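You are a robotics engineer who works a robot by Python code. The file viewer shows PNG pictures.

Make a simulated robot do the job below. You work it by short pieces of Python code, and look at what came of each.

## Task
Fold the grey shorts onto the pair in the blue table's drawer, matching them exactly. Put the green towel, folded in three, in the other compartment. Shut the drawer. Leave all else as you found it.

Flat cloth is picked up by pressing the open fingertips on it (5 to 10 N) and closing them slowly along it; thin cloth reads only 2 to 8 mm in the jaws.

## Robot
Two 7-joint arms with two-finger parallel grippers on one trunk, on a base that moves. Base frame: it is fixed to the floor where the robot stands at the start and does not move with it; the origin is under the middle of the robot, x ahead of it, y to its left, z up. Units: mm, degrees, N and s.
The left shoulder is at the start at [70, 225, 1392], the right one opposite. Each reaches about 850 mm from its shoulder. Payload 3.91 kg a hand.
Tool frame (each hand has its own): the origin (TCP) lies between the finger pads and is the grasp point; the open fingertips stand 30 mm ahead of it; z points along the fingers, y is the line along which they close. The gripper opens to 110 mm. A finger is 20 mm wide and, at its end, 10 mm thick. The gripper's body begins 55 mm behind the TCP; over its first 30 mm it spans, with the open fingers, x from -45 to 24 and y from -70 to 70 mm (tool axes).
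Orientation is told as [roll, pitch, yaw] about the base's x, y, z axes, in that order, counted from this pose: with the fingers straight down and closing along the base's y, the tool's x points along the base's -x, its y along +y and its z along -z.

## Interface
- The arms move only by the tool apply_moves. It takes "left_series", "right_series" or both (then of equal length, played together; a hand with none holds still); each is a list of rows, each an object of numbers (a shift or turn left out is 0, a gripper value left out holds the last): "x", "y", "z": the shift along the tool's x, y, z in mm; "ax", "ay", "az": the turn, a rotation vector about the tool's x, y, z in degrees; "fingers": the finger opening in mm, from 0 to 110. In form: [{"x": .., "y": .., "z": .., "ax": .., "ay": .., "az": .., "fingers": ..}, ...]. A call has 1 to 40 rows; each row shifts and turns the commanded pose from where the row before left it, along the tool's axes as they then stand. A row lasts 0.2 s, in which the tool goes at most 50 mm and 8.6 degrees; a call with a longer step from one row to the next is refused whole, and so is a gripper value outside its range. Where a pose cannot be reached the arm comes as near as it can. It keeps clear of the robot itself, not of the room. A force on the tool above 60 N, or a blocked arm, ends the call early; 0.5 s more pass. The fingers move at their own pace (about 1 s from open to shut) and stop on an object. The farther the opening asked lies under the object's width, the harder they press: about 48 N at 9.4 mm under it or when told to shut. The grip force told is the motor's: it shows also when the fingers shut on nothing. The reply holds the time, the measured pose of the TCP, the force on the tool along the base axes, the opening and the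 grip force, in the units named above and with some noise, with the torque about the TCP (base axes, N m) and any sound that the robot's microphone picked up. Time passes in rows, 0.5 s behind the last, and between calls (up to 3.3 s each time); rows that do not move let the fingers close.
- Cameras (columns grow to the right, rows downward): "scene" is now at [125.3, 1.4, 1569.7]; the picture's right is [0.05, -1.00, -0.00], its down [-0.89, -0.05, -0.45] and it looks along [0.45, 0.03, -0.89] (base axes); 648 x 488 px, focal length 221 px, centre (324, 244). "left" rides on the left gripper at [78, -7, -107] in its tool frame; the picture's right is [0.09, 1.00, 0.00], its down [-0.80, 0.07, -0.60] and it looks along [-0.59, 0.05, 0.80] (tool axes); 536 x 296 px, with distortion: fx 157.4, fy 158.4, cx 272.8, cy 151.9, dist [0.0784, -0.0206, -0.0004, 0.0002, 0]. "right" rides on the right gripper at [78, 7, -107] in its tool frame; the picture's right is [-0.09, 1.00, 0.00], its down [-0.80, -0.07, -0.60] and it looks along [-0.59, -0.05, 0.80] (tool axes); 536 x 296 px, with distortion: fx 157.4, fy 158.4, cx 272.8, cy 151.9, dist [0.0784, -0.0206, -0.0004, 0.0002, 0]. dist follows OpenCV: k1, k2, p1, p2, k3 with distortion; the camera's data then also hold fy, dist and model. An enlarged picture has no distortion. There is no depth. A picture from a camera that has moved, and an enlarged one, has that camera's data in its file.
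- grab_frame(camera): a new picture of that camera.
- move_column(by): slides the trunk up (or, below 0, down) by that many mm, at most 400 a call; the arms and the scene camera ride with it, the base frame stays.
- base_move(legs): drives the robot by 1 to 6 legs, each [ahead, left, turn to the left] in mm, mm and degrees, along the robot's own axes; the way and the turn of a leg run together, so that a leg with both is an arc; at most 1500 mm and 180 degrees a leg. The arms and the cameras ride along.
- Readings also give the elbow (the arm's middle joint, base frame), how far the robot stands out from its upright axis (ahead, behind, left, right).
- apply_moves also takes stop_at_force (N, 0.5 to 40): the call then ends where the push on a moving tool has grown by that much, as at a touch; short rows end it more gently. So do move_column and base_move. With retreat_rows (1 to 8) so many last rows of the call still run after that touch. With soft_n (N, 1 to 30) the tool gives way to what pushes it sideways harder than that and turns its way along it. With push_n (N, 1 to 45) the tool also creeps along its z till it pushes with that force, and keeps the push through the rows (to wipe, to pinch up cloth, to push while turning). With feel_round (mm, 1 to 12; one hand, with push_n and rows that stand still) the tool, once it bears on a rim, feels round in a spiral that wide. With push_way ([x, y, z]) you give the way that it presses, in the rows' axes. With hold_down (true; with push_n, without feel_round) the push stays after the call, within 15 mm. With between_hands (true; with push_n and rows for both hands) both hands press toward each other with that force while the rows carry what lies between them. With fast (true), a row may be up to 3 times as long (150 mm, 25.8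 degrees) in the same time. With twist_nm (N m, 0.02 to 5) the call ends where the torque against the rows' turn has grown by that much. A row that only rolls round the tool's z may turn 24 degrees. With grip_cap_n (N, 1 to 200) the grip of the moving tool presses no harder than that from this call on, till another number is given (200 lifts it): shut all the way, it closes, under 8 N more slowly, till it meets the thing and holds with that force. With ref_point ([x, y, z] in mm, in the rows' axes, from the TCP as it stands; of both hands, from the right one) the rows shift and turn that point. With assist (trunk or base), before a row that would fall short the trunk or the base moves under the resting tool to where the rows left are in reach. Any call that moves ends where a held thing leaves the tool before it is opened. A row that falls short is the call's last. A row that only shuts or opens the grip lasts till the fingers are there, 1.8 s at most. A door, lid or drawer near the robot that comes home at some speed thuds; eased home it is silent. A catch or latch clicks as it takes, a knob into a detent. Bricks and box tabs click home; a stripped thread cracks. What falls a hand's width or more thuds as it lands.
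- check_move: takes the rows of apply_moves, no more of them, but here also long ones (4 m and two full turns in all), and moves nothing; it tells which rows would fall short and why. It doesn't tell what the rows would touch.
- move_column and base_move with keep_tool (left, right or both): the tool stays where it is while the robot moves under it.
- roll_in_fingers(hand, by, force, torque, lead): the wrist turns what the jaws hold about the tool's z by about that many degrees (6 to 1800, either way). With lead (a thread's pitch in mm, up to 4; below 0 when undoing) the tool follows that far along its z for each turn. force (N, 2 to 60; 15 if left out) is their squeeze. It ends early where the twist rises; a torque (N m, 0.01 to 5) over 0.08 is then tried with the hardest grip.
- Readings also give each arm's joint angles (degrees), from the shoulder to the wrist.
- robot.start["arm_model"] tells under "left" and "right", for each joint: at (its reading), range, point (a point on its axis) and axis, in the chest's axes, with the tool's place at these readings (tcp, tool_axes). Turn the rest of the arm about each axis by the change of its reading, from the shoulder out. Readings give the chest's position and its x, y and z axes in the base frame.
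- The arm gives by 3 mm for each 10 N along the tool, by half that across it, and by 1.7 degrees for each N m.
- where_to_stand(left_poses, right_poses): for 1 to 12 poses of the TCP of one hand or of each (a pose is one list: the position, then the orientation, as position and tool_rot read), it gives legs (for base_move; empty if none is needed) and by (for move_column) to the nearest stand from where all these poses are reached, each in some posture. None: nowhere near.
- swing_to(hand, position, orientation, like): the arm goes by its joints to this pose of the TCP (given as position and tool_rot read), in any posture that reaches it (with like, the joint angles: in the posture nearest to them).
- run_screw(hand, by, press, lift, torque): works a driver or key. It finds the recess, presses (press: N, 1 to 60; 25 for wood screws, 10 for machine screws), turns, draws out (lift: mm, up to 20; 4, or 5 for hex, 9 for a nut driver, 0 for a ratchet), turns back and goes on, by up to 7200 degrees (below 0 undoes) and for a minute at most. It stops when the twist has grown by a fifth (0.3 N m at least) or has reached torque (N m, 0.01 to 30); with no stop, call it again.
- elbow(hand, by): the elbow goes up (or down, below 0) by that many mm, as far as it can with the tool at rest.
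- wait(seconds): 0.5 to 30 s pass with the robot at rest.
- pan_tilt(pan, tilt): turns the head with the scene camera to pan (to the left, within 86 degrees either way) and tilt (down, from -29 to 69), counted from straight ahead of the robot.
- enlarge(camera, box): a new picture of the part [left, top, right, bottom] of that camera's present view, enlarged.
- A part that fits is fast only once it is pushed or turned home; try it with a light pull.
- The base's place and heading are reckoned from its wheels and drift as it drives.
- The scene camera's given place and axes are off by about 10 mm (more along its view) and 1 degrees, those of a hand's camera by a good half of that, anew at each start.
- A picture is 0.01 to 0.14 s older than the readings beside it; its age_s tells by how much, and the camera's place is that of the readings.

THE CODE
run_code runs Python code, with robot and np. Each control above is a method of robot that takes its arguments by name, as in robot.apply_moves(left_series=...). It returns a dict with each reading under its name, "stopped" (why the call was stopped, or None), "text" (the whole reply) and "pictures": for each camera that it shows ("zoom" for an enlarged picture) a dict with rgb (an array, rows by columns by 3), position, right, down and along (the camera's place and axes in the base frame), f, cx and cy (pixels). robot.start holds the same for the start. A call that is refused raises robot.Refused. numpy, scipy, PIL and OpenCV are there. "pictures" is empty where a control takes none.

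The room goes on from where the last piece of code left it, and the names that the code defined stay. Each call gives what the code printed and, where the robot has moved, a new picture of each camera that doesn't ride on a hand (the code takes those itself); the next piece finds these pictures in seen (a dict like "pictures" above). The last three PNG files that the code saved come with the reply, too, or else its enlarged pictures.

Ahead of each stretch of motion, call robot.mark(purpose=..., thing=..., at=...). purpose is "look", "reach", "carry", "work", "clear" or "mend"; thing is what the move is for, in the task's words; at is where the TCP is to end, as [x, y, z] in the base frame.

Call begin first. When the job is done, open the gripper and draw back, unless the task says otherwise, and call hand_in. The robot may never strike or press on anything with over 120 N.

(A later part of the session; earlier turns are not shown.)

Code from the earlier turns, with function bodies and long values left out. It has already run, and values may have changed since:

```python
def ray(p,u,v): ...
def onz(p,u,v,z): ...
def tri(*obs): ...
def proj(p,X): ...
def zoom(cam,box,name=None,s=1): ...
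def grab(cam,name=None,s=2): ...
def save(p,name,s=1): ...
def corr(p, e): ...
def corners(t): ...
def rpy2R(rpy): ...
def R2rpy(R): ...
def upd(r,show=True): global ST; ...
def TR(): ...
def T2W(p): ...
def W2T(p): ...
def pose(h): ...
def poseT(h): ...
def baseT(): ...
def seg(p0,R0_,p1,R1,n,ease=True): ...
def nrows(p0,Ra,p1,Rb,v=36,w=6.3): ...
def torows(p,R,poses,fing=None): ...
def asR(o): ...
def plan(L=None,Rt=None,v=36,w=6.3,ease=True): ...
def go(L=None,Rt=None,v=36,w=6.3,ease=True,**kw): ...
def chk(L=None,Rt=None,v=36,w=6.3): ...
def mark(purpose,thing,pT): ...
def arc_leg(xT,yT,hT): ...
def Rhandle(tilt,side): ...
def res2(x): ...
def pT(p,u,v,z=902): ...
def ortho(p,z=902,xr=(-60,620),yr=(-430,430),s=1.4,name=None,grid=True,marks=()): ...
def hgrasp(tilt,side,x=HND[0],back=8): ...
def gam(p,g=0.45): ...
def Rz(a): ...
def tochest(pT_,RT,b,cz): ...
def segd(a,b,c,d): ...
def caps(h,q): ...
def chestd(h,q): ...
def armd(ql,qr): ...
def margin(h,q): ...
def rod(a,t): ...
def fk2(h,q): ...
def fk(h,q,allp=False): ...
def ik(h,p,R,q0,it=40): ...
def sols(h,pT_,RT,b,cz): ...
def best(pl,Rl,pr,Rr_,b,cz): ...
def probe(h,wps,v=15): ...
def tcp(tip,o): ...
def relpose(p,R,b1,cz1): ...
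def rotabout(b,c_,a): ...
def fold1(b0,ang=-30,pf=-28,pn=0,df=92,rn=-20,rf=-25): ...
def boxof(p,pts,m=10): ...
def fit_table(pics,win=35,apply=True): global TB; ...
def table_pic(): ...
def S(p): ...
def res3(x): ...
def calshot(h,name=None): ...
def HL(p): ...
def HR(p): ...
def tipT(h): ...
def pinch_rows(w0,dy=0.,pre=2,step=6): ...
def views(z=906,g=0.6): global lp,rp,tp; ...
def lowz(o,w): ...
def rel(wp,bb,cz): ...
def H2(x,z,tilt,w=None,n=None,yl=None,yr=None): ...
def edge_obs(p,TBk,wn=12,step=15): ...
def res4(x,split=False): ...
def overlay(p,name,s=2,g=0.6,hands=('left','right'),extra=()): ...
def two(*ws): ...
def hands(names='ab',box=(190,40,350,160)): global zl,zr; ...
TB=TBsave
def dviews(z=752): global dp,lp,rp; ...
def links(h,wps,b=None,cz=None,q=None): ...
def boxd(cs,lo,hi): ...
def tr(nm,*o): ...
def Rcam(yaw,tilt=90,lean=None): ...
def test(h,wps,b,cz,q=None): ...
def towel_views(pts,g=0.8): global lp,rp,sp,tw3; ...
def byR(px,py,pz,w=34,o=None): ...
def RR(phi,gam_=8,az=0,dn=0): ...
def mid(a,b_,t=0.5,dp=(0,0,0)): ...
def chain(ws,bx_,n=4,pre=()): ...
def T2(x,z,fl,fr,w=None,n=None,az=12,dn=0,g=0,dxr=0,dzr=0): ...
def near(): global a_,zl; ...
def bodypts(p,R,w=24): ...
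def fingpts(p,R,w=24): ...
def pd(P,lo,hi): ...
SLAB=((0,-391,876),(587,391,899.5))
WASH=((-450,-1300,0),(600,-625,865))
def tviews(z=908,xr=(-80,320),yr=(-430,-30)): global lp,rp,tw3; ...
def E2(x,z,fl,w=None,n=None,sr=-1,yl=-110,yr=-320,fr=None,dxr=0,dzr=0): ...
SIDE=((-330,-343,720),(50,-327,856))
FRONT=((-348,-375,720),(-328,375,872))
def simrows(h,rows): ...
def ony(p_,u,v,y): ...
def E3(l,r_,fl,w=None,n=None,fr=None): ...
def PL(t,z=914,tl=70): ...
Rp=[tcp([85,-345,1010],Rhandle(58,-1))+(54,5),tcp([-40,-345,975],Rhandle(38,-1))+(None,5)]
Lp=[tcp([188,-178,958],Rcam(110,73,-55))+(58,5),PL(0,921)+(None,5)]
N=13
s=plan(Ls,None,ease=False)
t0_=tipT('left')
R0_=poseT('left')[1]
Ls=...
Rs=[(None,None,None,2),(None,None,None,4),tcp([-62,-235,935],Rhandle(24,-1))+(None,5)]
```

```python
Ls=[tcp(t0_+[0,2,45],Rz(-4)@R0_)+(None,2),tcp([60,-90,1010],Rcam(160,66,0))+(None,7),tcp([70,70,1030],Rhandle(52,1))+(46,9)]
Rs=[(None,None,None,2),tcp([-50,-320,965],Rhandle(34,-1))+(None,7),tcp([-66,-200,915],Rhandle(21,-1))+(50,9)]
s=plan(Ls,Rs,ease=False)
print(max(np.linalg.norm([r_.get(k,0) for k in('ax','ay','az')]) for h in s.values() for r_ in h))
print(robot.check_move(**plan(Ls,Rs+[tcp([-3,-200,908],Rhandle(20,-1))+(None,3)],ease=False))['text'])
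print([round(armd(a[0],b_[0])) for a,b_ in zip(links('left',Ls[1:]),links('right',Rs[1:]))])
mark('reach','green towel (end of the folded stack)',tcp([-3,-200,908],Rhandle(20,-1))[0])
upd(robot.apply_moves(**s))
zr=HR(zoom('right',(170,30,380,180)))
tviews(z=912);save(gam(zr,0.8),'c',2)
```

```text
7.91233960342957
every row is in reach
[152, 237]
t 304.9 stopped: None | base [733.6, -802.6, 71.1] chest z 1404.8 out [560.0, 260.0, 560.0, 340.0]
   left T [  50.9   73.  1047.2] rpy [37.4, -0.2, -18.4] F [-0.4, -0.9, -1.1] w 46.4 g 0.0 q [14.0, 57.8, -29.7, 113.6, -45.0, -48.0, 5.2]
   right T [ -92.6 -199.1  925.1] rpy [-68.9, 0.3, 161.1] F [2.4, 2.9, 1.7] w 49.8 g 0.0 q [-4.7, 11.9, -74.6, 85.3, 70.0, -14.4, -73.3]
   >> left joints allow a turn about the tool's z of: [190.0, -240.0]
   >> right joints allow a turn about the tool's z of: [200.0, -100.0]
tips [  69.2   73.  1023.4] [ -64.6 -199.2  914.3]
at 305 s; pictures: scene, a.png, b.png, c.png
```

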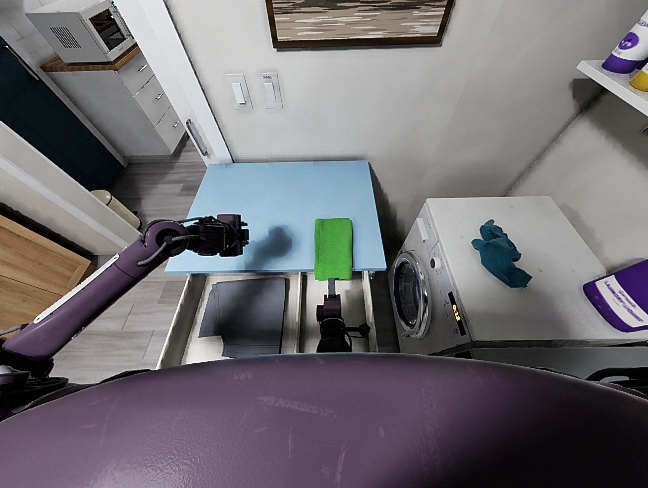

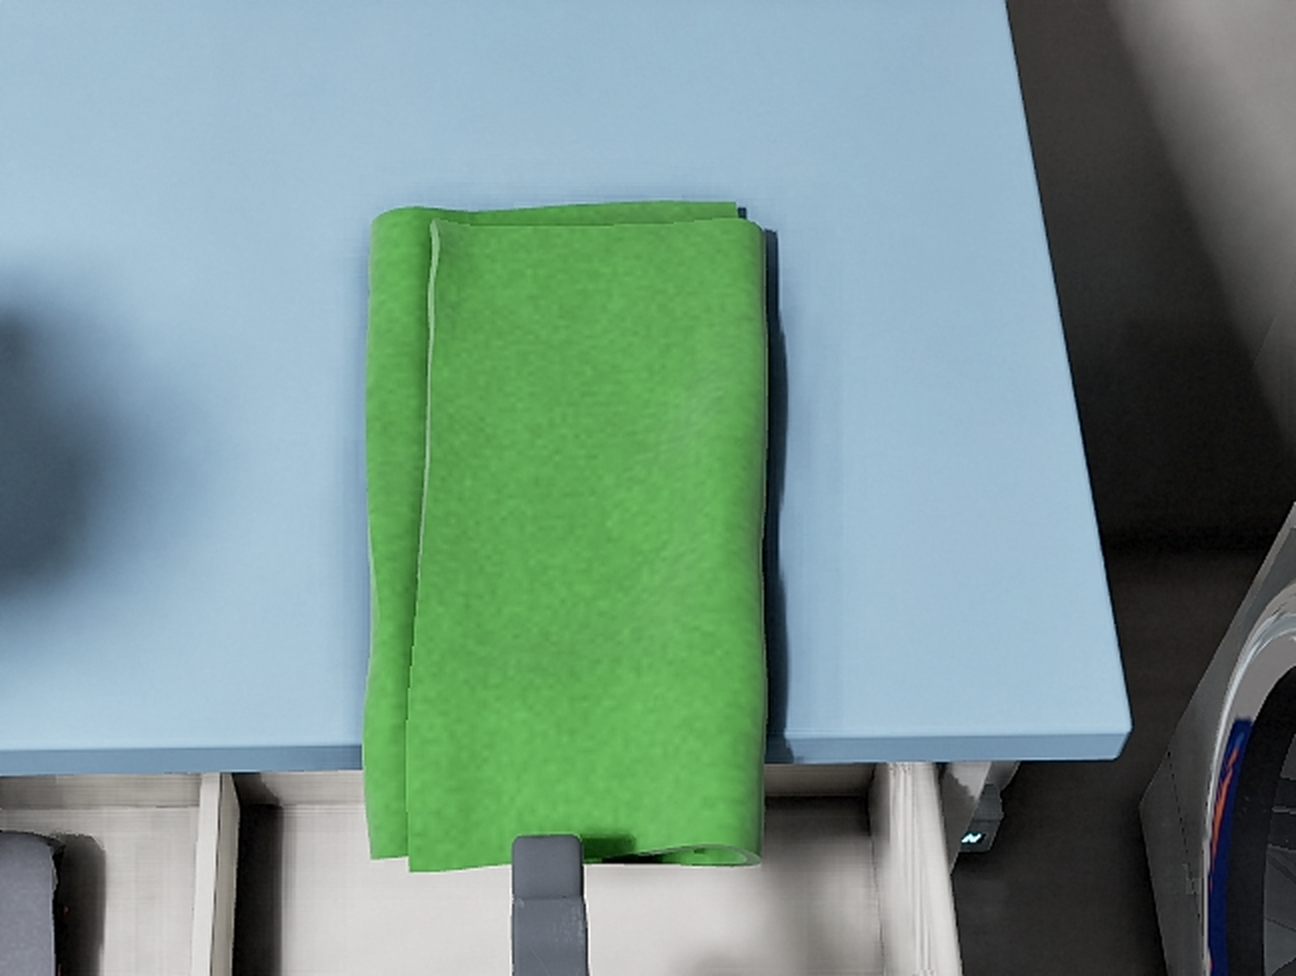

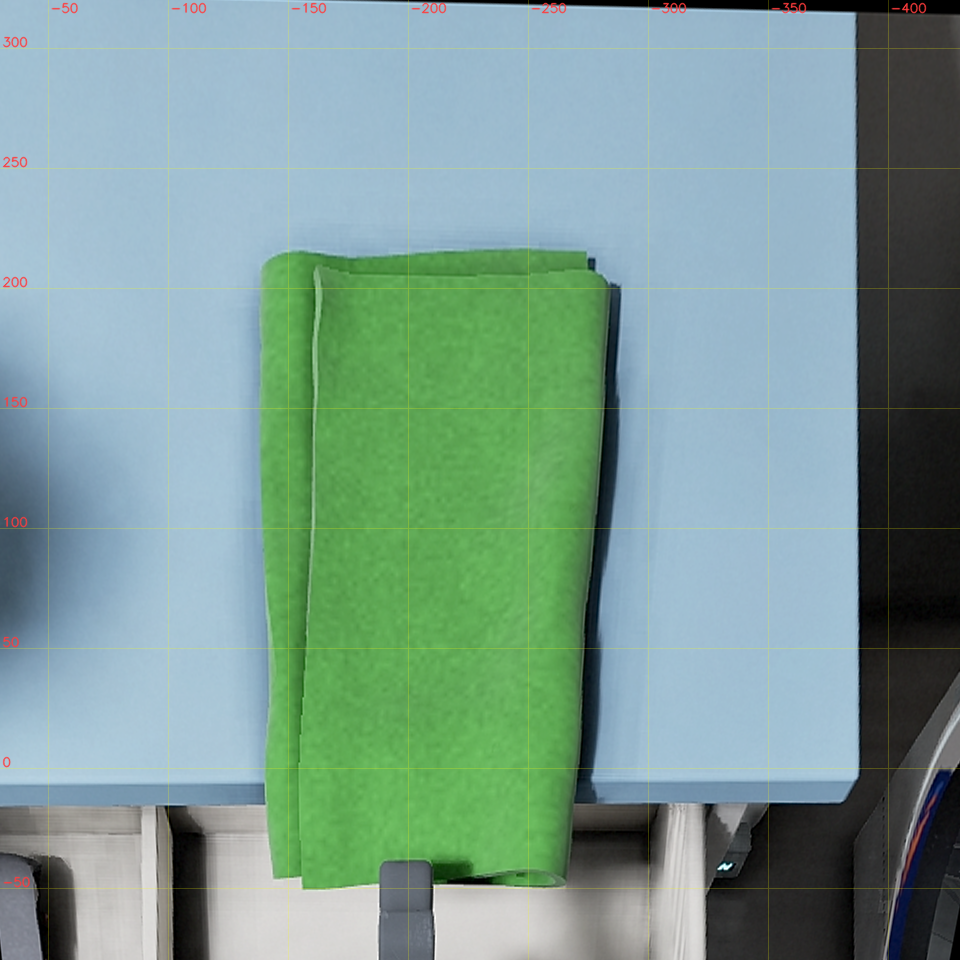

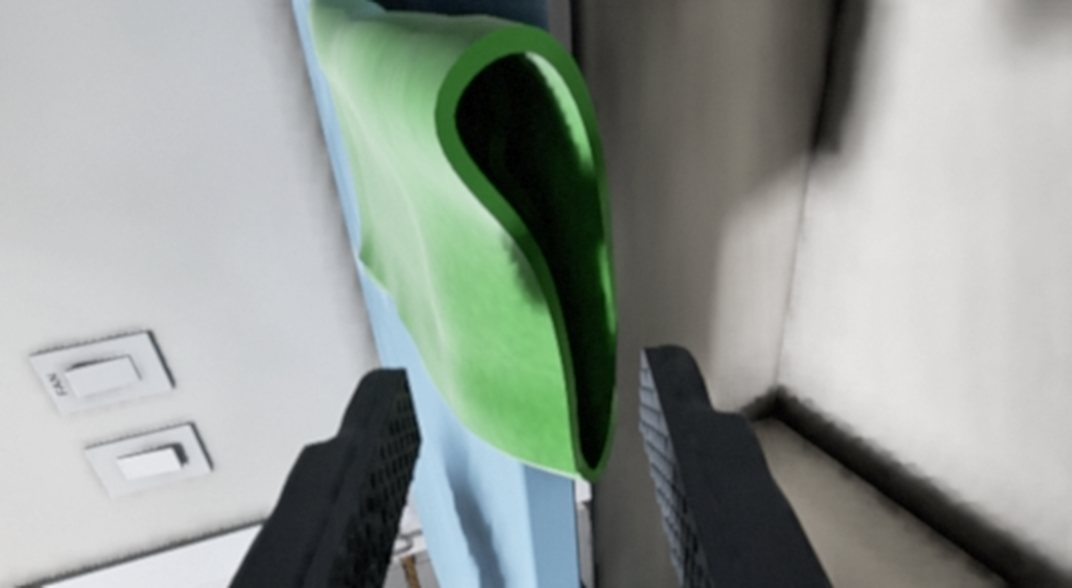

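```python
def onx(p_,u,v,x):
    o_,d_=ray(p_,u/2,v/2);o_=W2T(o_);d_=TR().T@d_;return (o_+d_*(x-o_[0])/d_[0]).round(1)
for nm,u,v in(('bottom',617,330),('bottom',611,230),('bottom',615,420),('top',560,340),('top',520,230),('loop',435,110),('tip',595,480)):
    print(nm,[onx(zr,u,v,x) for x in(-48,-42,-36)])
tr('left corner',(tw3,372,858),(zr,595,480));tr('flap corner',(tw3,410,870),(zr,575,475))
```

```text
bottom [array([ -48. , -206.8,  886.4]), array([ -42. , -203.8,  883.3]), array([ -36. , -200.8,  880.2])]
bottom [array([ -48. , -231.9,  887.9]), array([ -42. , -230. ,  884.9]), array([ -36. , -228.1,  881.9])]
bottom [array([ -48., -180.,  887.]), array([ -42. , -175.9,  883.9]), array([ -36. , -171.7,  880.9])]
top [array([ -48. , -207.9,  902.1]), array([ -42. , -204.9,  899.7]), array([ -36. , -201.9,  897.4])]
top [array([ -48. , -235.9,  910.1]), array([ -42. , -234.1,  908. ]), array([ -36. , -232.4,  906. ])]
loop [array([ -48. , -260.8,  925.1]), array([ -42. , -260.2,  923.7]), array([ -36. , -259.5,  922.3])]
tip [array([ -48. , -161.2,  893.6]), array([ -42. , -156.2,  890.8]), array([ -36. , -151.2,  888.1])]
left corner [ -31.5 -144.1  884.5] [2.7, 2.7]
flap corner [ -41.  -156.8  895.8] [2.3, 2.3]
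at 305 s; pictures: none, as the robot has not moved
```

```python
oE=Rhandle(15,-1)
Rs=[tcp([-60,-203,897],oE)+(62,3),tcp([2,-203,896],oE)+(None,3),tcp([-1,-203,913],oE)+(None,2),tcp([-3,-203,909],oE)+(30,1),tcp([-4,-203,907],oE)+(0,2),(None,None,None,3)]
print(robot.check_move(**plan(None,Rs,ease=False))['text'])
for wp,(q,e,cs) in zip(Rs[:3],links('right',Rs[:3])): print(q.round(),round(e,1),'front',boxd(cs,*FRONT),pd(fingpts(*wp[:2],62),*SLAB),pd(bodypts(*wp[:2]),*SIDE))
go(None,Rs,ease=False)
zr=HR(zoom('right',(170,30,380,180)))
tviews(z=912);save(gam(zr,0.8),'c',2)
```

```text
every row is in reach
[ -4.   9. -75.  75.  70.  -6. -66.] 0.1 front 40 58.8 53.8
[  2.   7. -71.  70.  64.  -9. -63.] 0.0 front 50 11.6 53.0
[  2.   9. -71.  75.  65. -11. -66.] 0.0 front 62 9.0 68.3
t 307.9 stopped: None | base [733.6, -802.6, 71.1] chest z 1405.1 out [560.0, 260.0, 560.0, 330.0]
   left T [  51.3   72.8 1047.6] rpy [37.5, -0.2, -18.4] F [-2.2, -1.8, -1.9] w 46.4 g 0.0 q [14.1, 57.7, -29.8, 113.6, -45.0, -48.1, 5.2]
   right T [ -33.1 -203.1  914.9] rpy [-75.0, 0.2, 161.6] F [3.0, -0.4, 1.0] w 7.8 g 48.1 q [1.7, 9.2, -72.3, 74.1, 65.8, -10.2, -65.5]
   >> right joints allow a turn about the tool's z of: [170.0, -120.0]
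tips [  69.6   72.8 1023.8] [  -4.2 -203.   907.1]
at 308 s; pictures: scene, a.png, b.png, c.png
```

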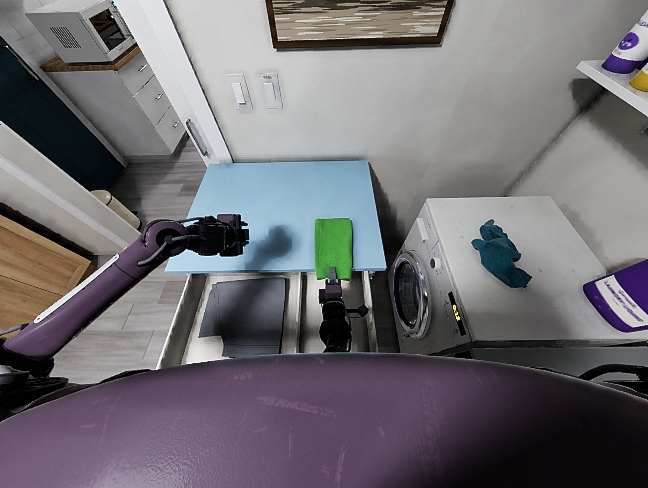

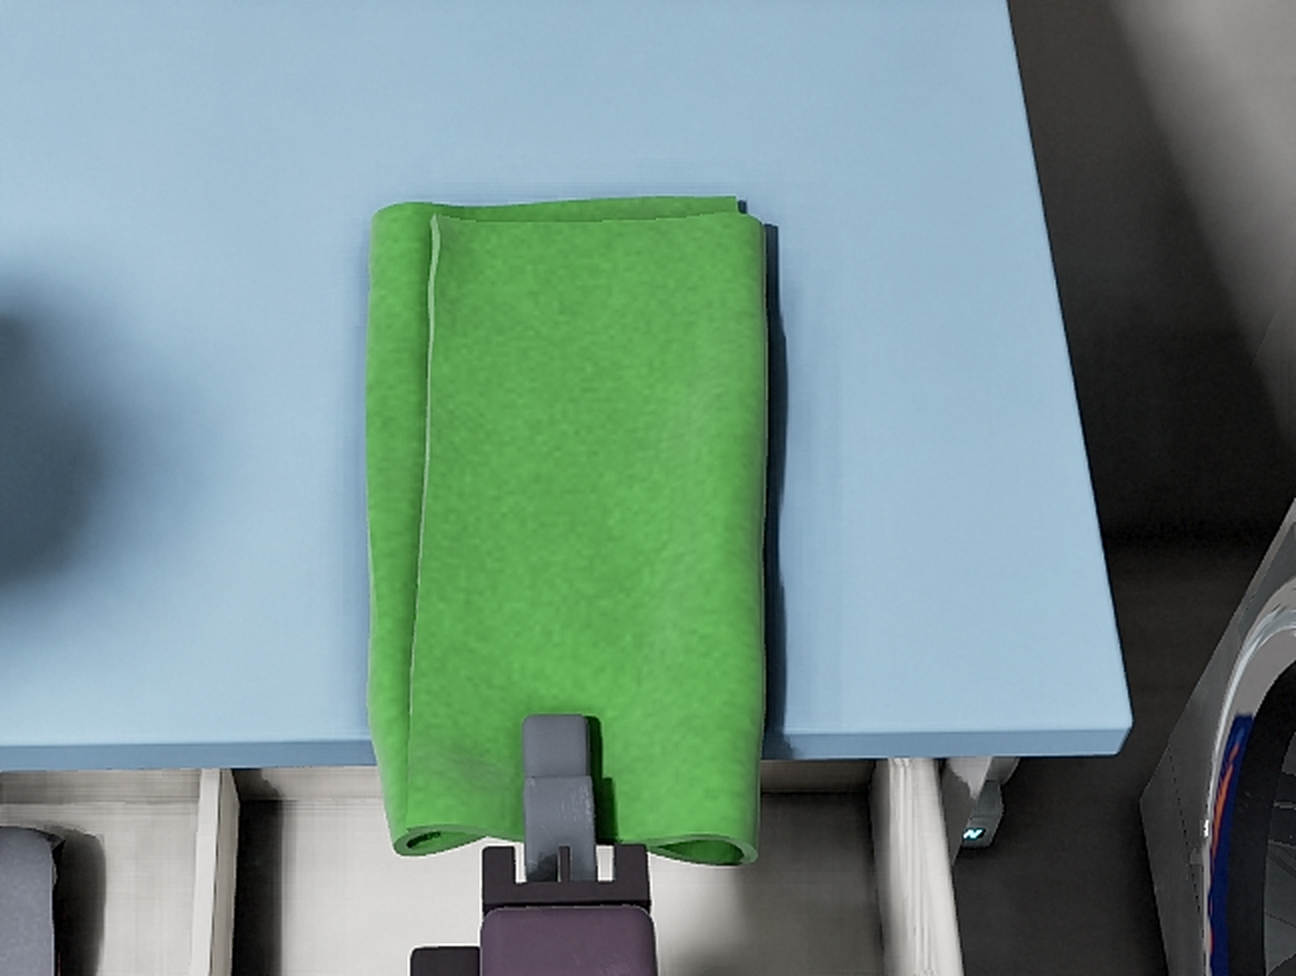

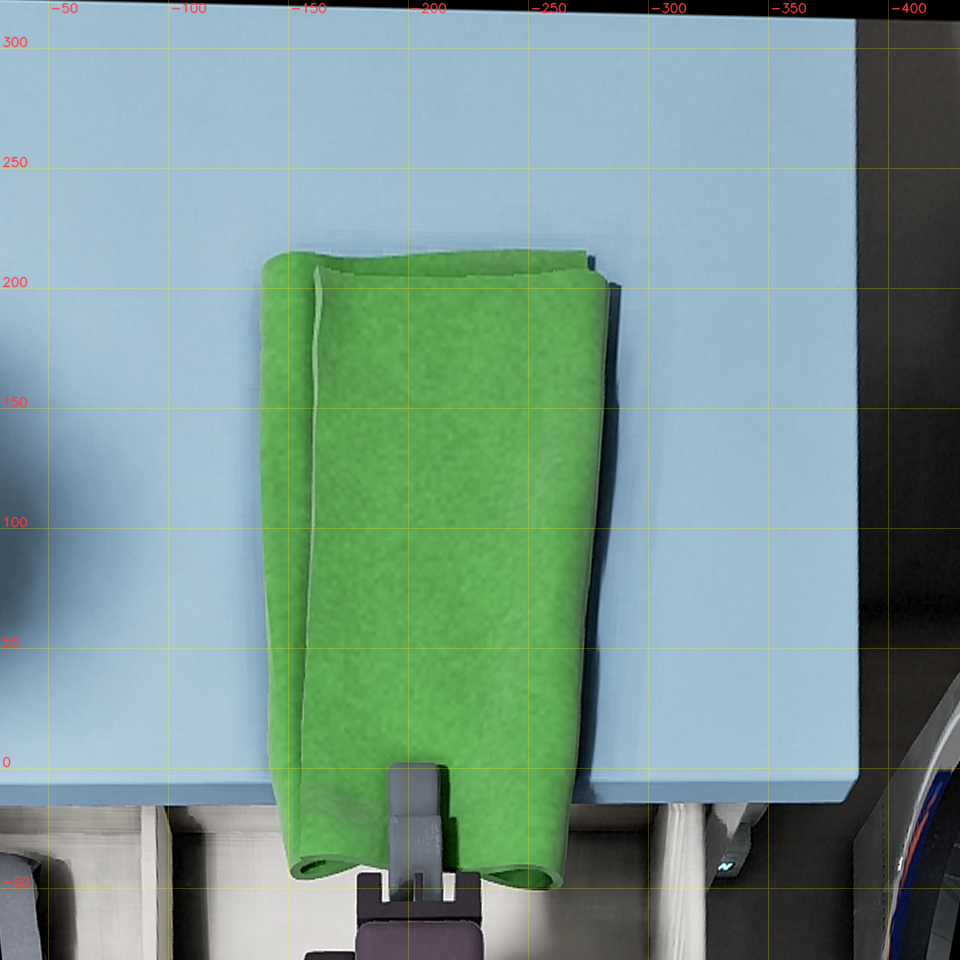

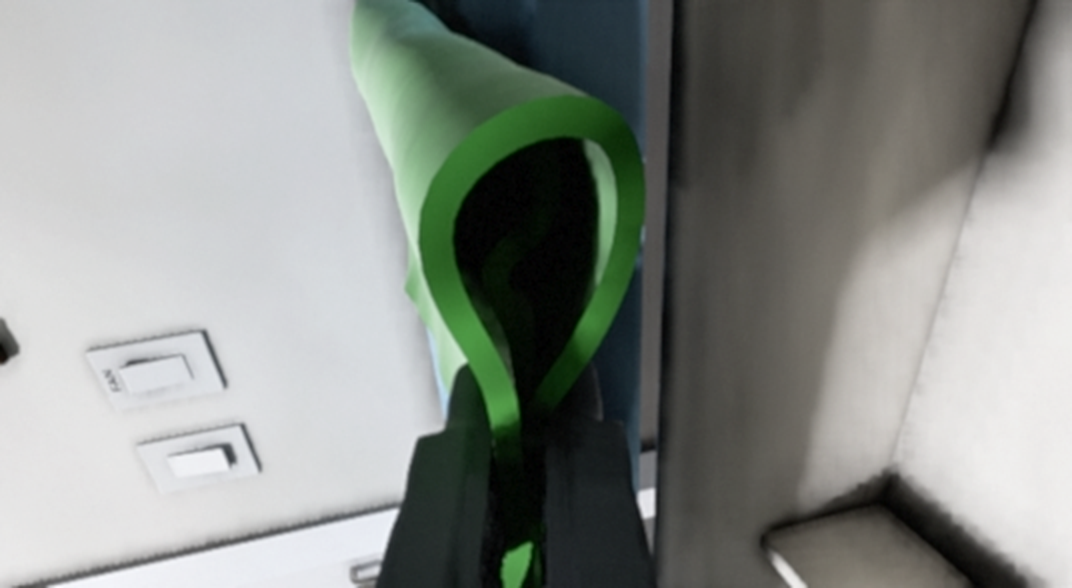

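```python
import inspect
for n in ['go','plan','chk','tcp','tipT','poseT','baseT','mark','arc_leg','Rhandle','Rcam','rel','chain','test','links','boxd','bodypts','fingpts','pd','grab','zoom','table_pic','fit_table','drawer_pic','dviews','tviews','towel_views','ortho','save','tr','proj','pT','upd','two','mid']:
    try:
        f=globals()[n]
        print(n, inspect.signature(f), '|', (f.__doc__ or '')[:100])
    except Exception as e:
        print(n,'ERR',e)
print(SLAB,WASH,SIDE,FRONT)
print(baseT())
print(tipT('right'),tipT('left'))
```

```text
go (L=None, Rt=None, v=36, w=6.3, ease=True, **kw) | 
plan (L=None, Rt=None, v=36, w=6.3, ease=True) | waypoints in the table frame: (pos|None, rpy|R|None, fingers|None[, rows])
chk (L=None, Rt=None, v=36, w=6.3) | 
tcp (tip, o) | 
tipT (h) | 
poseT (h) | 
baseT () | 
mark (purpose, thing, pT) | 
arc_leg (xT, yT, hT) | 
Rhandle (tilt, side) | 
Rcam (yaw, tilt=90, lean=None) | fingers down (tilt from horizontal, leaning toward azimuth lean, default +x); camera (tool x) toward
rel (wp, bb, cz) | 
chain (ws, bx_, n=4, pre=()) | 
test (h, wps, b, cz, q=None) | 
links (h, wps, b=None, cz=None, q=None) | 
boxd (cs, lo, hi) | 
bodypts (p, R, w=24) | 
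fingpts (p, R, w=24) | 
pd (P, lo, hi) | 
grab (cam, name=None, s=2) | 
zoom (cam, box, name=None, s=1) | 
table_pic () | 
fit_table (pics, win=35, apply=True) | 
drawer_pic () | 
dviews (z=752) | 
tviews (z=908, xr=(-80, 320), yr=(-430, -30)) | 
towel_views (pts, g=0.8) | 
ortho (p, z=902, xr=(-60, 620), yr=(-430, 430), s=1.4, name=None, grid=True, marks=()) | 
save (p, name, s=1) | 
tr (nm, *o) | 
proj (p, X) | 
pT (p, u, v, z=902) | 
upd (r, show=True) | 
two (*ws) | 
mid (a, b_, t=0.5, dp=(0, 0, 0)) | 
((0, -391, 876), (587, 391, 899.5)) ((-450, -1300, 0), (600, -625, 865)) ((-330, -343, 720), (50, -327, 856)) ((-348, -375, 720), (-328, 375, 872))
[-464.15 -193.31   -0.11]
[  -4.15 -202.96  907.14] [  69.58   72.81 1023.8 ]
at 308 s; pictures: none, as the robot has not moved
```

```python
p=grab('scene','s.png'); 
print(poseT('right'), poseT('left'))
pr=grab('right','r.png')
pl=grab('left','l.png')
import dis
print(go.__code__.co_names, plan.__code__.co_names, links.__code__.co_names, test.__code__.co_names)
print(Rhandle(15,-1))
```

```text
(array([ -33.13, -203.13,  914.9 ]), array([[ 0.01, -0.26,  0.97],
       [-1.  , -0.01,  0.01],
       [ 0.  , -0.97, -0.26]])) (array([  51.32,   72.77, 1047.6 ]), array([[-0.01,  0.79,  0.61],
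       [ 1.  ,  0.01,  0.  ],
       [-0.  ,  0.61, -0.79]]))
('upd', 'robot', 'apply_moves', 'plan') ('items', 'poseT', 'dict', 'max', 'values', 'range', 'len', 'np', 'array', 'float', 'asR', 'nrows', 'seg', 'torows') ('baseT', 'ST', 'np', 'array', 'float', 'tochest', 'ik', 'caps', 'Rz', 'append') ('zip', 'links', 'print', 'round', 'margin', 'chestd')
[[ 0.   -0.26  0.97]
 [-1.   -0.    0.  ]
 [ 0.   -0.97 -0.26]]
at 308 s; pictures: s.png, r.png, l.png
```

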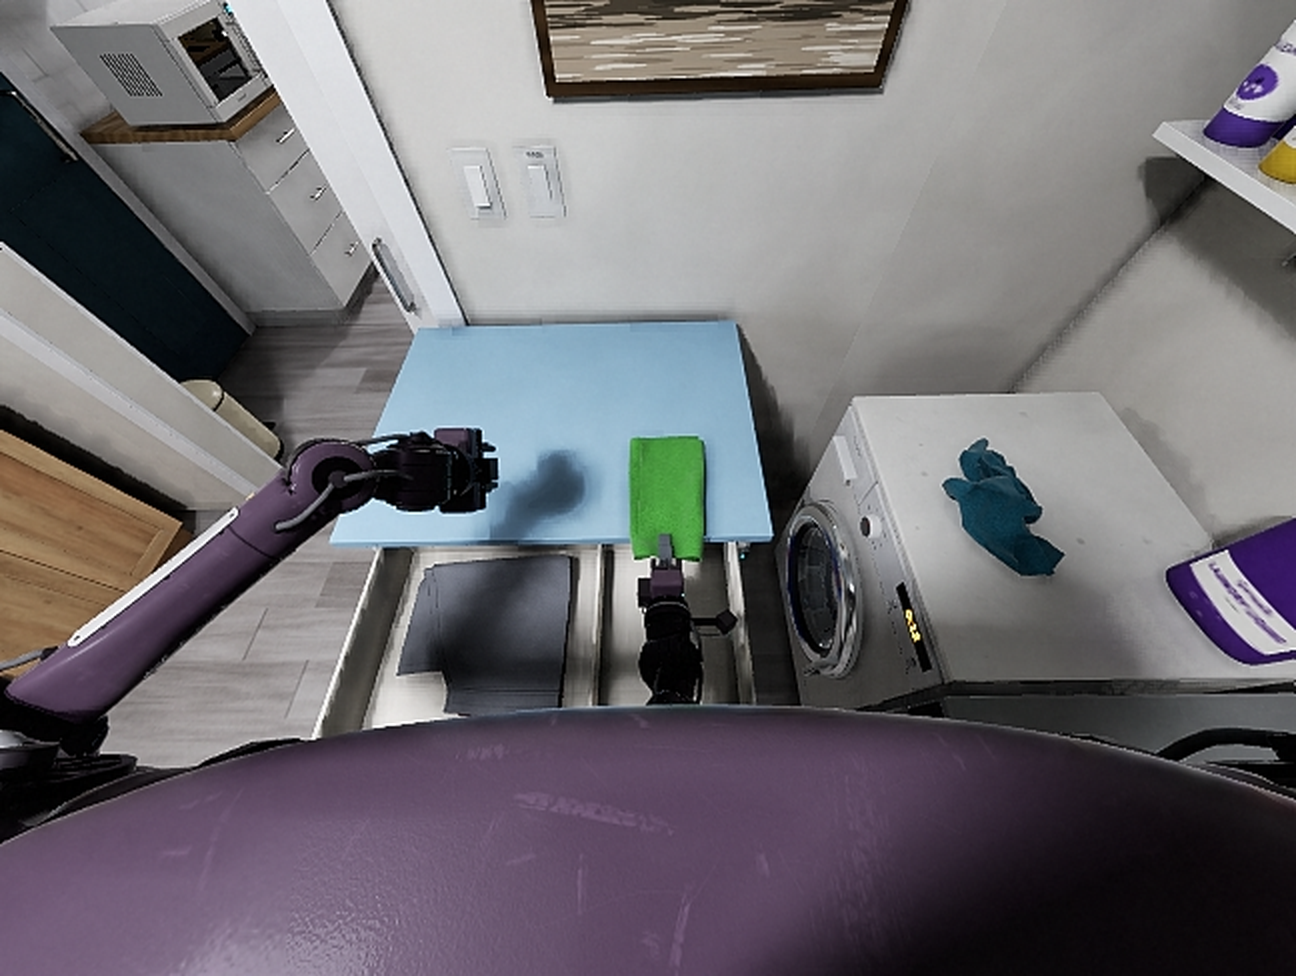

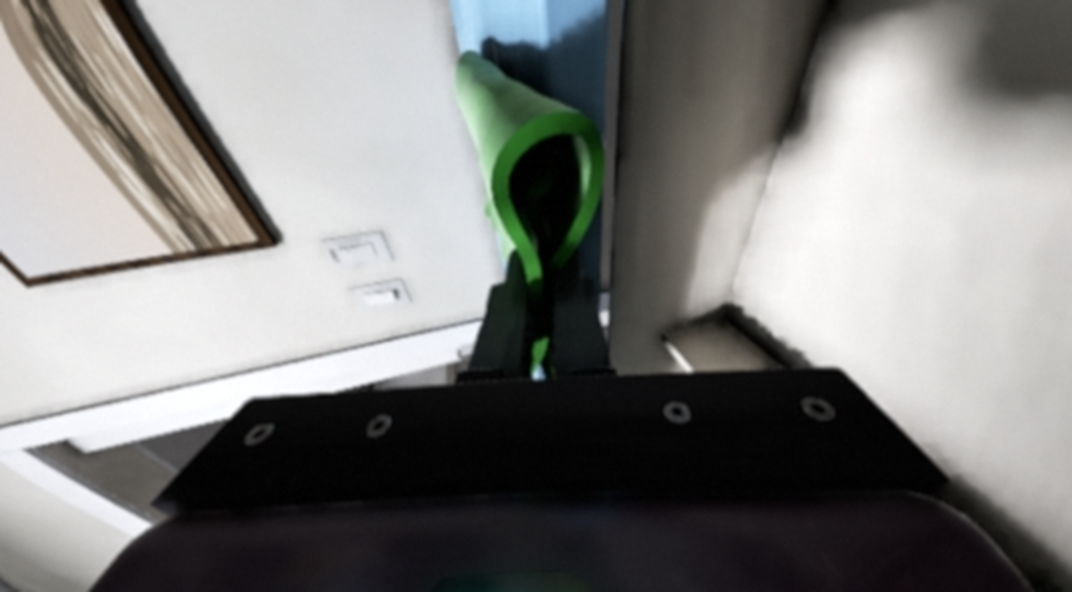

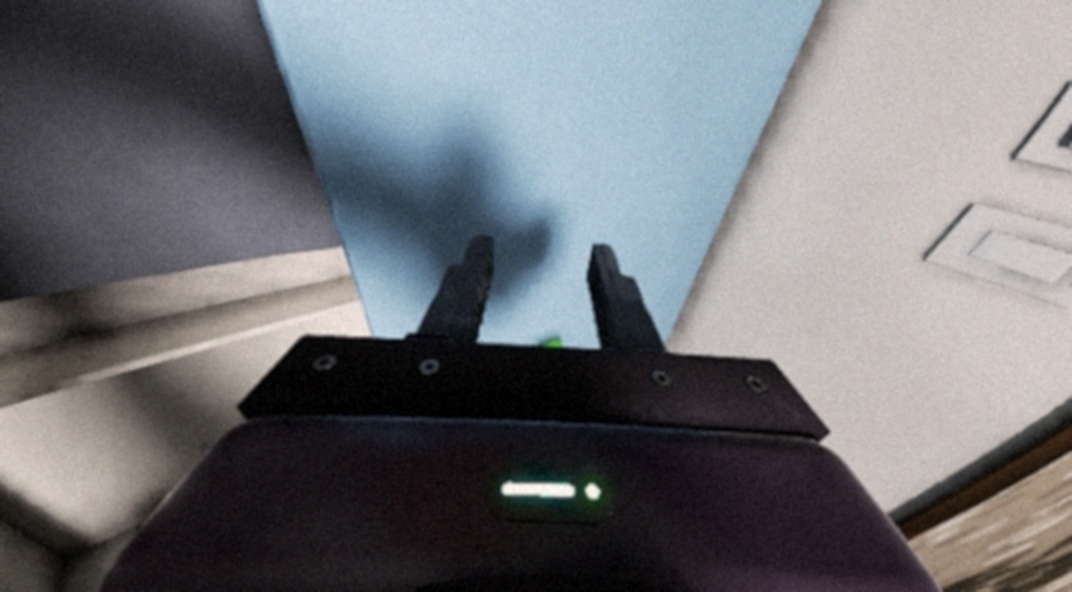

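```python
print(TB, W2T(np.array([0,0,0.])))
def wp(tip,R,f=None,rows=None):
    return (tcp(np.array(tip,float),R),R,f) if rows is None else (tcp(np.array(tip,float),R),R,f,rows)
wr=[wp((-10,-203,1000),Rhandle(30,-1)),wp((-20,-203,1160),Rhandle(50,-1)),wp((-60,-204,1100),Rhandle(55,-1)),wp((-70,-204,950),Rhandle(60,-1)),wp((-130,-204,860),Rhandle(62,-1)),wp((-195,-204,765),Rhandle(66,-1))]
print('now'); test('right',wr[:2],baseT(),1405)
for b in [(-720,-150,0),(-760,-150,0),(-760,-100,0)]:
    print(b); 
    try:
        test('right',wr[1:],np.array(b,float),1405)
    except Exception as e: print(e)
```

```text
[ 700.06 -300.92   71.21  782.45  586.89  899.5 ] [ 59.44 759.67   0.  ]
now
Traceback (most recent call last):
  File "code155", line 5, in <module>
    print('now'); test('right',wr[:2],baseT(),1405)
                  ~~~~^^^^^^^^^^^^^^^^^^^^^^^^^^^^^
  File "code98", line 7, in test
    for wp,(q_,e,cs) in zip(wps,links(h,wps,b,cz,q)):
                                ~~~~~^^^^^^^^^^^^^^
  File "code77", line 6, in links
    p,R=tochest(wp[0],wp[1],b,cz);q,e,ea=ik(h,p,R,q)
        ~~~~~~~^^^^^^^^^^^^^^^^^^
  File "code18", line 3, in tochest
    Rb=Rz(b[2]);return Rb.T@(np.array(pT_,float)-[b[0],b[1],0])-[3.2,0,cz],Rb.T@asR(RT)
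                             ~~~~~~~~^^^^^^^^^^^
ValueError: setting an array element with a sequence. The requested array has an inhomogeneous shape after 2 dimensions. The detected shape was (2, 3) + inhomogeneous part.
at 308 s; pictures: none, as the robot has not moved
```

```python
print(tcp(np.array([0,0,900.]),Rhandle(30,-1)))
def wp(tip,R,f=None,rows=None):
    R=asR(R); P=np.array(tip,float)-30*R[:,2]
    return (P,R,f) if rows is None else (P,R,f,rows)
wr=[wp((-10,-203,1000),Rhandle(30,-1)),wp((-20,-203,1160),Rhandle(50,-1)),wp((-60,-204,1100),Rhandle(55,-1)),wp((-70,-204,950),Rhandle(60,-1)),wp((-130,-204,860),Rhandle(62,-1)),wp((-195,-204,765),Rhandle(66,-1))]
print('now'); test('right',wr[:2],baseT(),1405)
for b in [(-720,-150,0),(-760,-150,0),(-760,-100,0)]:
    print(b); 
    try:
        test('right',wr[1:],np.array(b,float),1405)
    except Exception as e: print(e)
```

```text
(array([-25.98,   0.  , 915.  ]), array([[ 0.  , -0.5 ,  0.87],
       [-1.  , -0.  ,  0.  ],
       [ 0.  , -0.87, -0.5 ]]))
now
   right [ -10. -203. 1000.] [  2.  14. -69. 104.  69. -37. -89.] e 0.1 m 15 chest 3
   right [ -20. -203. 1160.] [  -6.  -19.  -47.  122.   80.  -37. -168.] e 44.1 m 4 chest -48
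(-720, -150, 0)
   right [ -20. -203. 1160.] [ 38.  -3. -28.  81.  21. -81. -82.] e 0.0 m 20 chest 76
   right [ -60. -204. 1100.] [ 31.  -1. -30.  85.  22. -82. -82.] e 0.0 m 22 chest 53
   right [ -70. -204.  950.] [ 24.  -6. -25.  68.  18. -64. -82.] e 0.1 m 17 chest 17
   right [-130. -204.  860.] [ 15.  -5. -26.  67.  18. -56. -80.] e 0.0 m 18 chest 4
   right [-195. -204.  765.] [ 10.  -6. -26.  57.  16. -46. -77.] e 0.0 m 17 chest 4
(-760, -150, 0)
   right [ -20. -203. 1160.] [ 44.  -6. -24.  70.  14. -76. -79.] e 0.1 m 17 chest 92
   right [ -60. -204. 1100.] [ 36.  -4. -26.  75.  15. -78. -79.] e 0.0 m 19 chest 67
   right [ -70. -204.  950.] [ 32.  -7. -23.  56.  12. -61. -77.] e 0.1 m 16 chest 46
   right [-130. -204.  860.] [ 23.  -6. -25.  56.  13. -53. -76.] e 0.0 m 17 chest 12
   right [-195. -204.  765.] [ 18.  -7. -25.  46.  12. -43. -74.] e 0.0 m 16 chest -3
(-760, -100, 0)
   right [ -20. -203. 1160.] [ 41.  -1. -18.  75.   3. -77. -75.] e 0.1 m 22 chest 93
   right [ -60. -204. 1100.] [ 33.  -0. -19.  80.   4. -78. -74.] e 0.0 m 23 chest 69
   right [ -70. -204.  950.] [ 30.  -2. -19.  62.   3. -62. -73.] e 0.1 m 21 chest 52
   right [-130. -204.  860.] [ 21.  -0. -22.  61.   5. -54. -72.] e 0.0 m 23 chest 30
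   right [-195. -204.  765.] [ 16.  -1. -24.  52.   6. -45. -71.] e 0.0 m 22 chest 22
at 308 s; pictures: none, as the robot has not moved
```

```python
w1=[wp((-10,-203,975),Rhandle(24,-1))]
print(chk(Rt=w1))
mark('carry','green towel',w1[-1][0])
go(Rt=w1)
pr=grab('right','r.png'); p=grab('scene'); 
zoom('scene',[280,190,400,310],'z.png')
```

```text
3 rows: every row is in reach
None
t 308.8 stopped: None | base [733.6, -802.6, 71.1] chest z 1405.0 out [560.0, 260.0, 560.0, 340.0]
   left T [  51.4   72.8 1047.5] rpy [37.5, -0.2, -18.4] F [-2.4, -1.9, -0.6] w 46.4 g 0.0 q [14.0, 57.7, -29.7, 113.6, -45.0, -48.0, 5.2]
   right T [ -37.4 -203.6  986.9] rpy [-66.2, -0.2, 161.3] F [2.1, -0.1, -0.7] w 7.6 g 47.9 q [0.5, 14.3, -70.4, 97.4, 67.0, -26.4, -81.5]
   >> right joints allow a turn about the tool's z of: [180.0, -100.0]
at 309 s; pictures: scene, r.png, z.png
```

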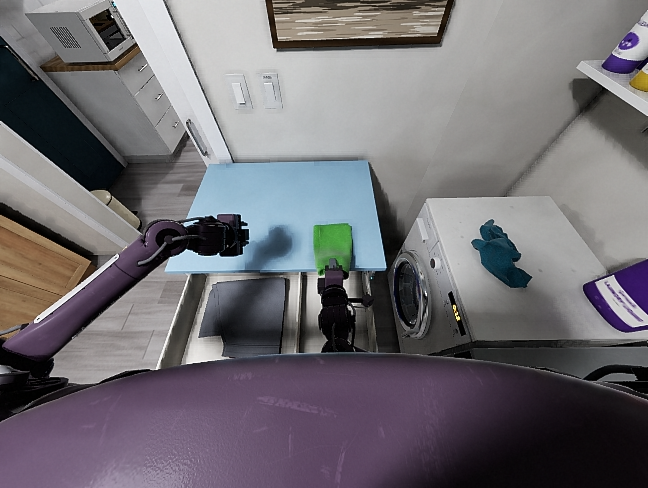

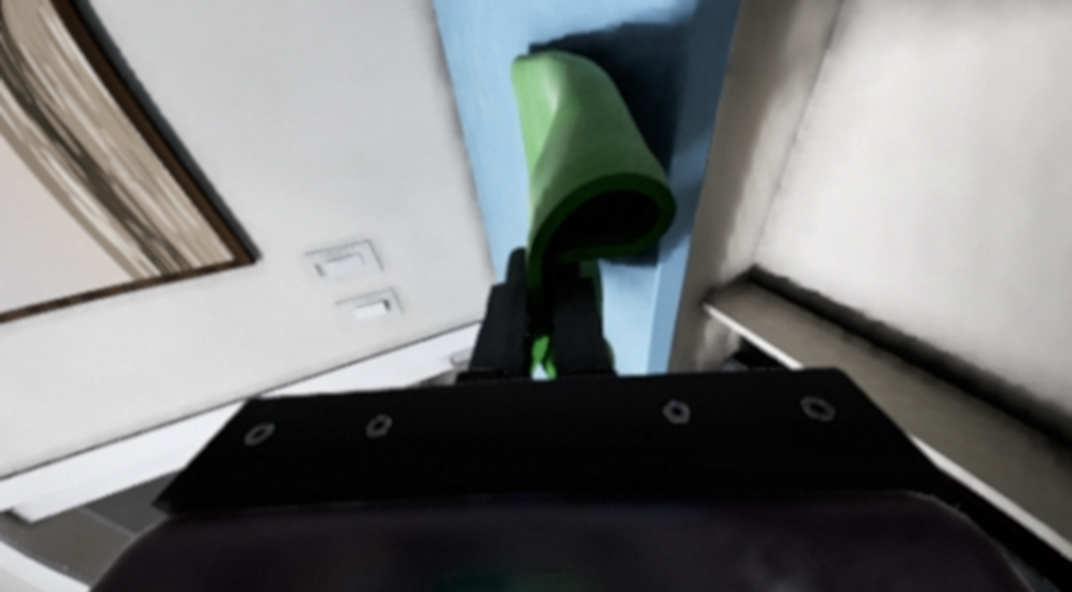

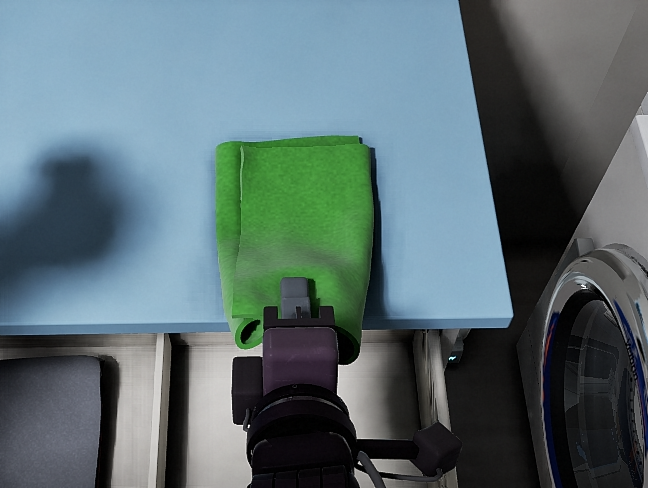

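```python
leg=arc_leg(-760,-120,0);print(leg)
mark('carry','green towel',poseT('right')[0])
r=robot.base_move(legs=[list(map(float,leg))] if np.ndim(leg)==1 else leg,keep_tool='right');upd(r)
print(r['text'][:300])
tp=table_pic();print(fit_table([tp]));print(baseT(),tipT('right'))
grab('scene','s.png');grab('right','r.png');grab('left','l.png')
```

```text
[-295.9181682657555, 73.01601697060794, 0.1139666909514716]
t 315.5 stopped: None | base [571.3, -1057.7, 70.9] chest z 1405.2 out [760.0, 260.0, 560.0, 320.0]
   left T [-241.1  143.5 1047.3] rpy [37.4, -0.2, -18.6] F [-1.2, -0.7, -0.9] w 46.4 g 0.1 q [13.8, 57.9, -29.7, 113.9, -44.9, -48.0, 5.4]
   right T [ -35.3 -207.4  986.6] rpy [-66.0, -0.2, 161.1] F [2.9, 2.0, 1.0] w 7.6 g 47.8 q [31.8, 6.2, -46.8, 54.9, 22.5, -24.2, -56.1]
time_s: 315.5
left_position: [486.6, -483.0, 1047.3]
left_tool_rot: [37.4, -0.2, -18.6]
left_contact_force: [-1.2, -0.7, -0.9]
left_ft_torque: [-0.13, -0.07, -0.04]
left_width: 46.4
left_finger_force: 0.1
left_joint angles: [13.8, 57.9, -29.7, 113.9, -44.9, -48.0, 5.4]
left_elbow: [165.0, -783.0, 12
fit [6.01 3.48 0.02] {'F': (66, -0.3), 'B': (75, -0.4), 'L': (49, 1.0), 'R': (55, 0.6)}
fit [0.18 0.02 0.02] {'F': (66, -0.4), 'B': (75, -0.5), 'L': (49, 1.1), 'R': (55, 0.9)}
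base [-763.32 -116.55   -0.35]
None
[-763.32 -116.55   -0.35] [ -13.29 -202.71  974.4 ]
at 316 s; pictures: scene, s.png, r.png, l.png
```

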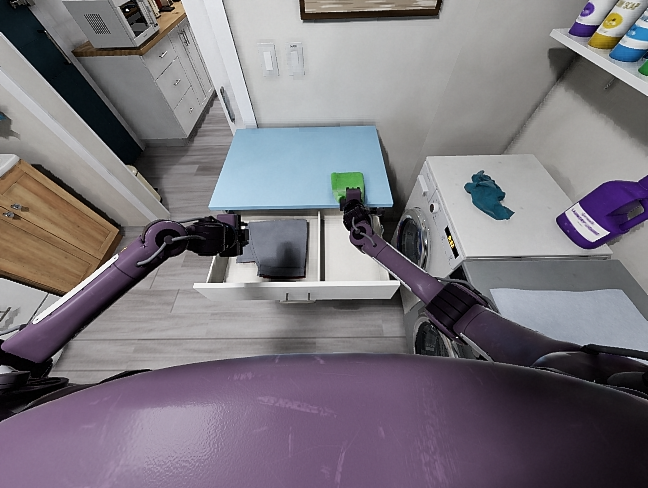

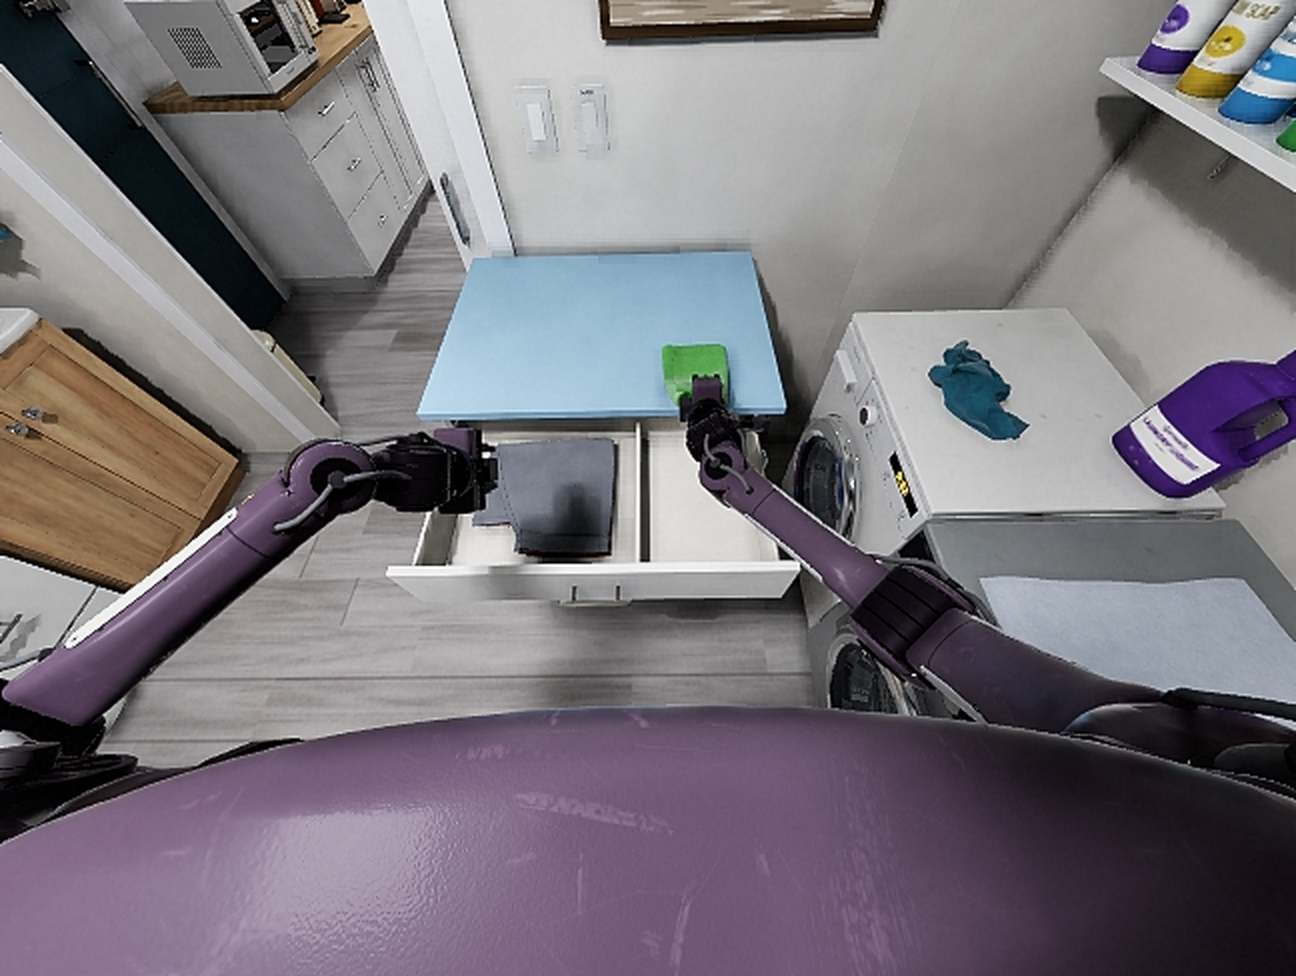

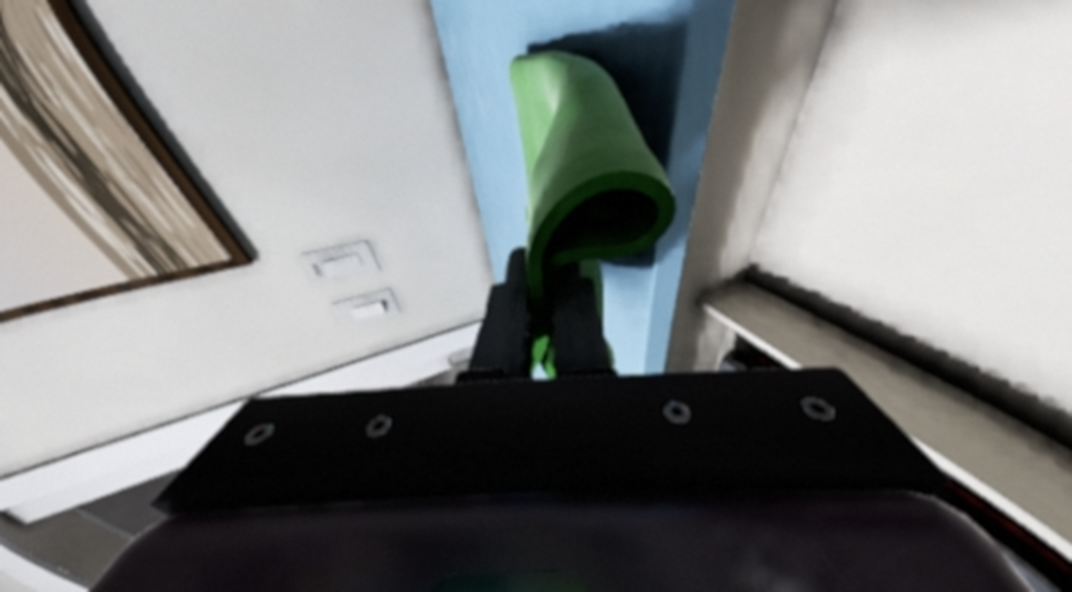

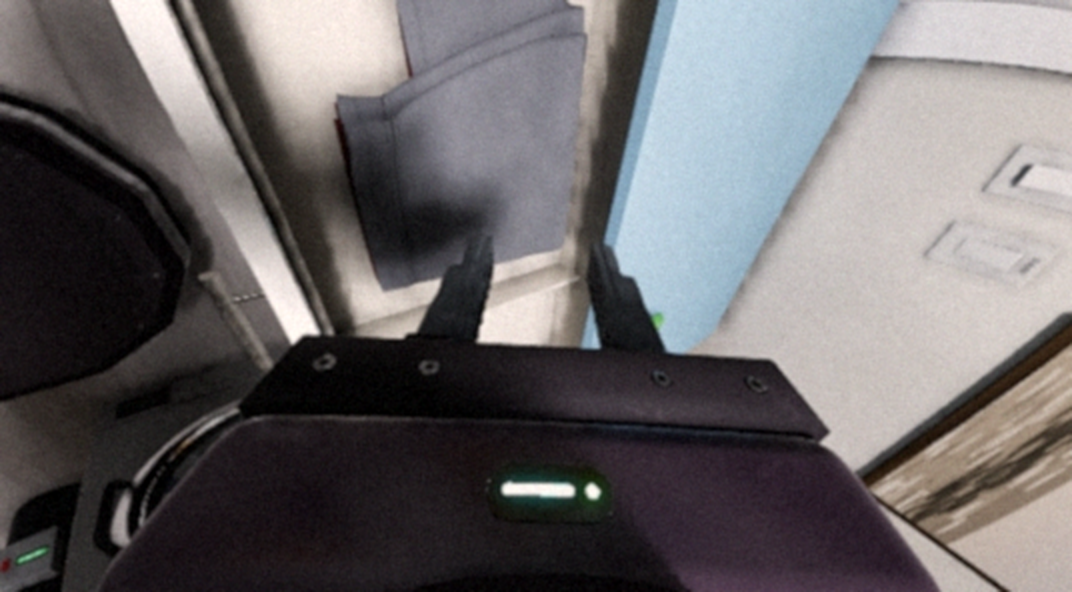

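```python
w1=[wp((-20,-203,1060),Rhandle(38,-1)),wp((-50,-203,1125),Rhandle(54,-1)),wp((-120,-204,1125),Rhandle(66,-1))]
print(chk(Rt=w1)); test('right',w1,baseT(),1405)
mark('carry','green towel',w1[-1][0])
go(Rt=w1,v=26)
pr=grab('right','r.png'); p=grab('scene'); pl=grab('left','l.png')
zoom('scene',[280,150,420,290],'z.png')
```

```text
8 rows: every row is in reach
None
   right [ -20. -203. 1060.] [ 35.   8. -36.  71.   6. -52. -58.] e 0.0 m 31 chest 95
   right [ -50. -203. 1125.] [ 39.   0. -21.  76.  -9. -79. -60.] e 0.0 m 23 chest 89
   right [-120. -204. 1125.] [ 34.  -4. -15.  86. -14. -97. -61.] e 0.1 m 18 chest 60
t 318.0 stopped: None | base [571.4, -1057.6, 70.9] chest z 1405.2 out [660.0, 260.0, 560.0, 280.0]
   left T [-246.4  148.2 1047.4] rpy [37.4, -0.2, -18.6] F [-1.6, -1.6, -0.1] w 46.4 g 0.1 q [13.8, 57.9, -29.7, 113.9, -44.9, -48.0, 5.4]
   right T [-132.7 -204.1 1152.9] rpy [-23.9, -0.1, 161.4] F [1.5, -0.5, 0.1] w 7.6 g 48.6 q [32.9, -4.3, -15.2, 87.8, -11.3, -97.5, -63.4]
   >> right joints allow a turn about the tool's z of: [50.0, -160.0]
at 319 s; pictures: scene, r.png, l.png, z.png
```

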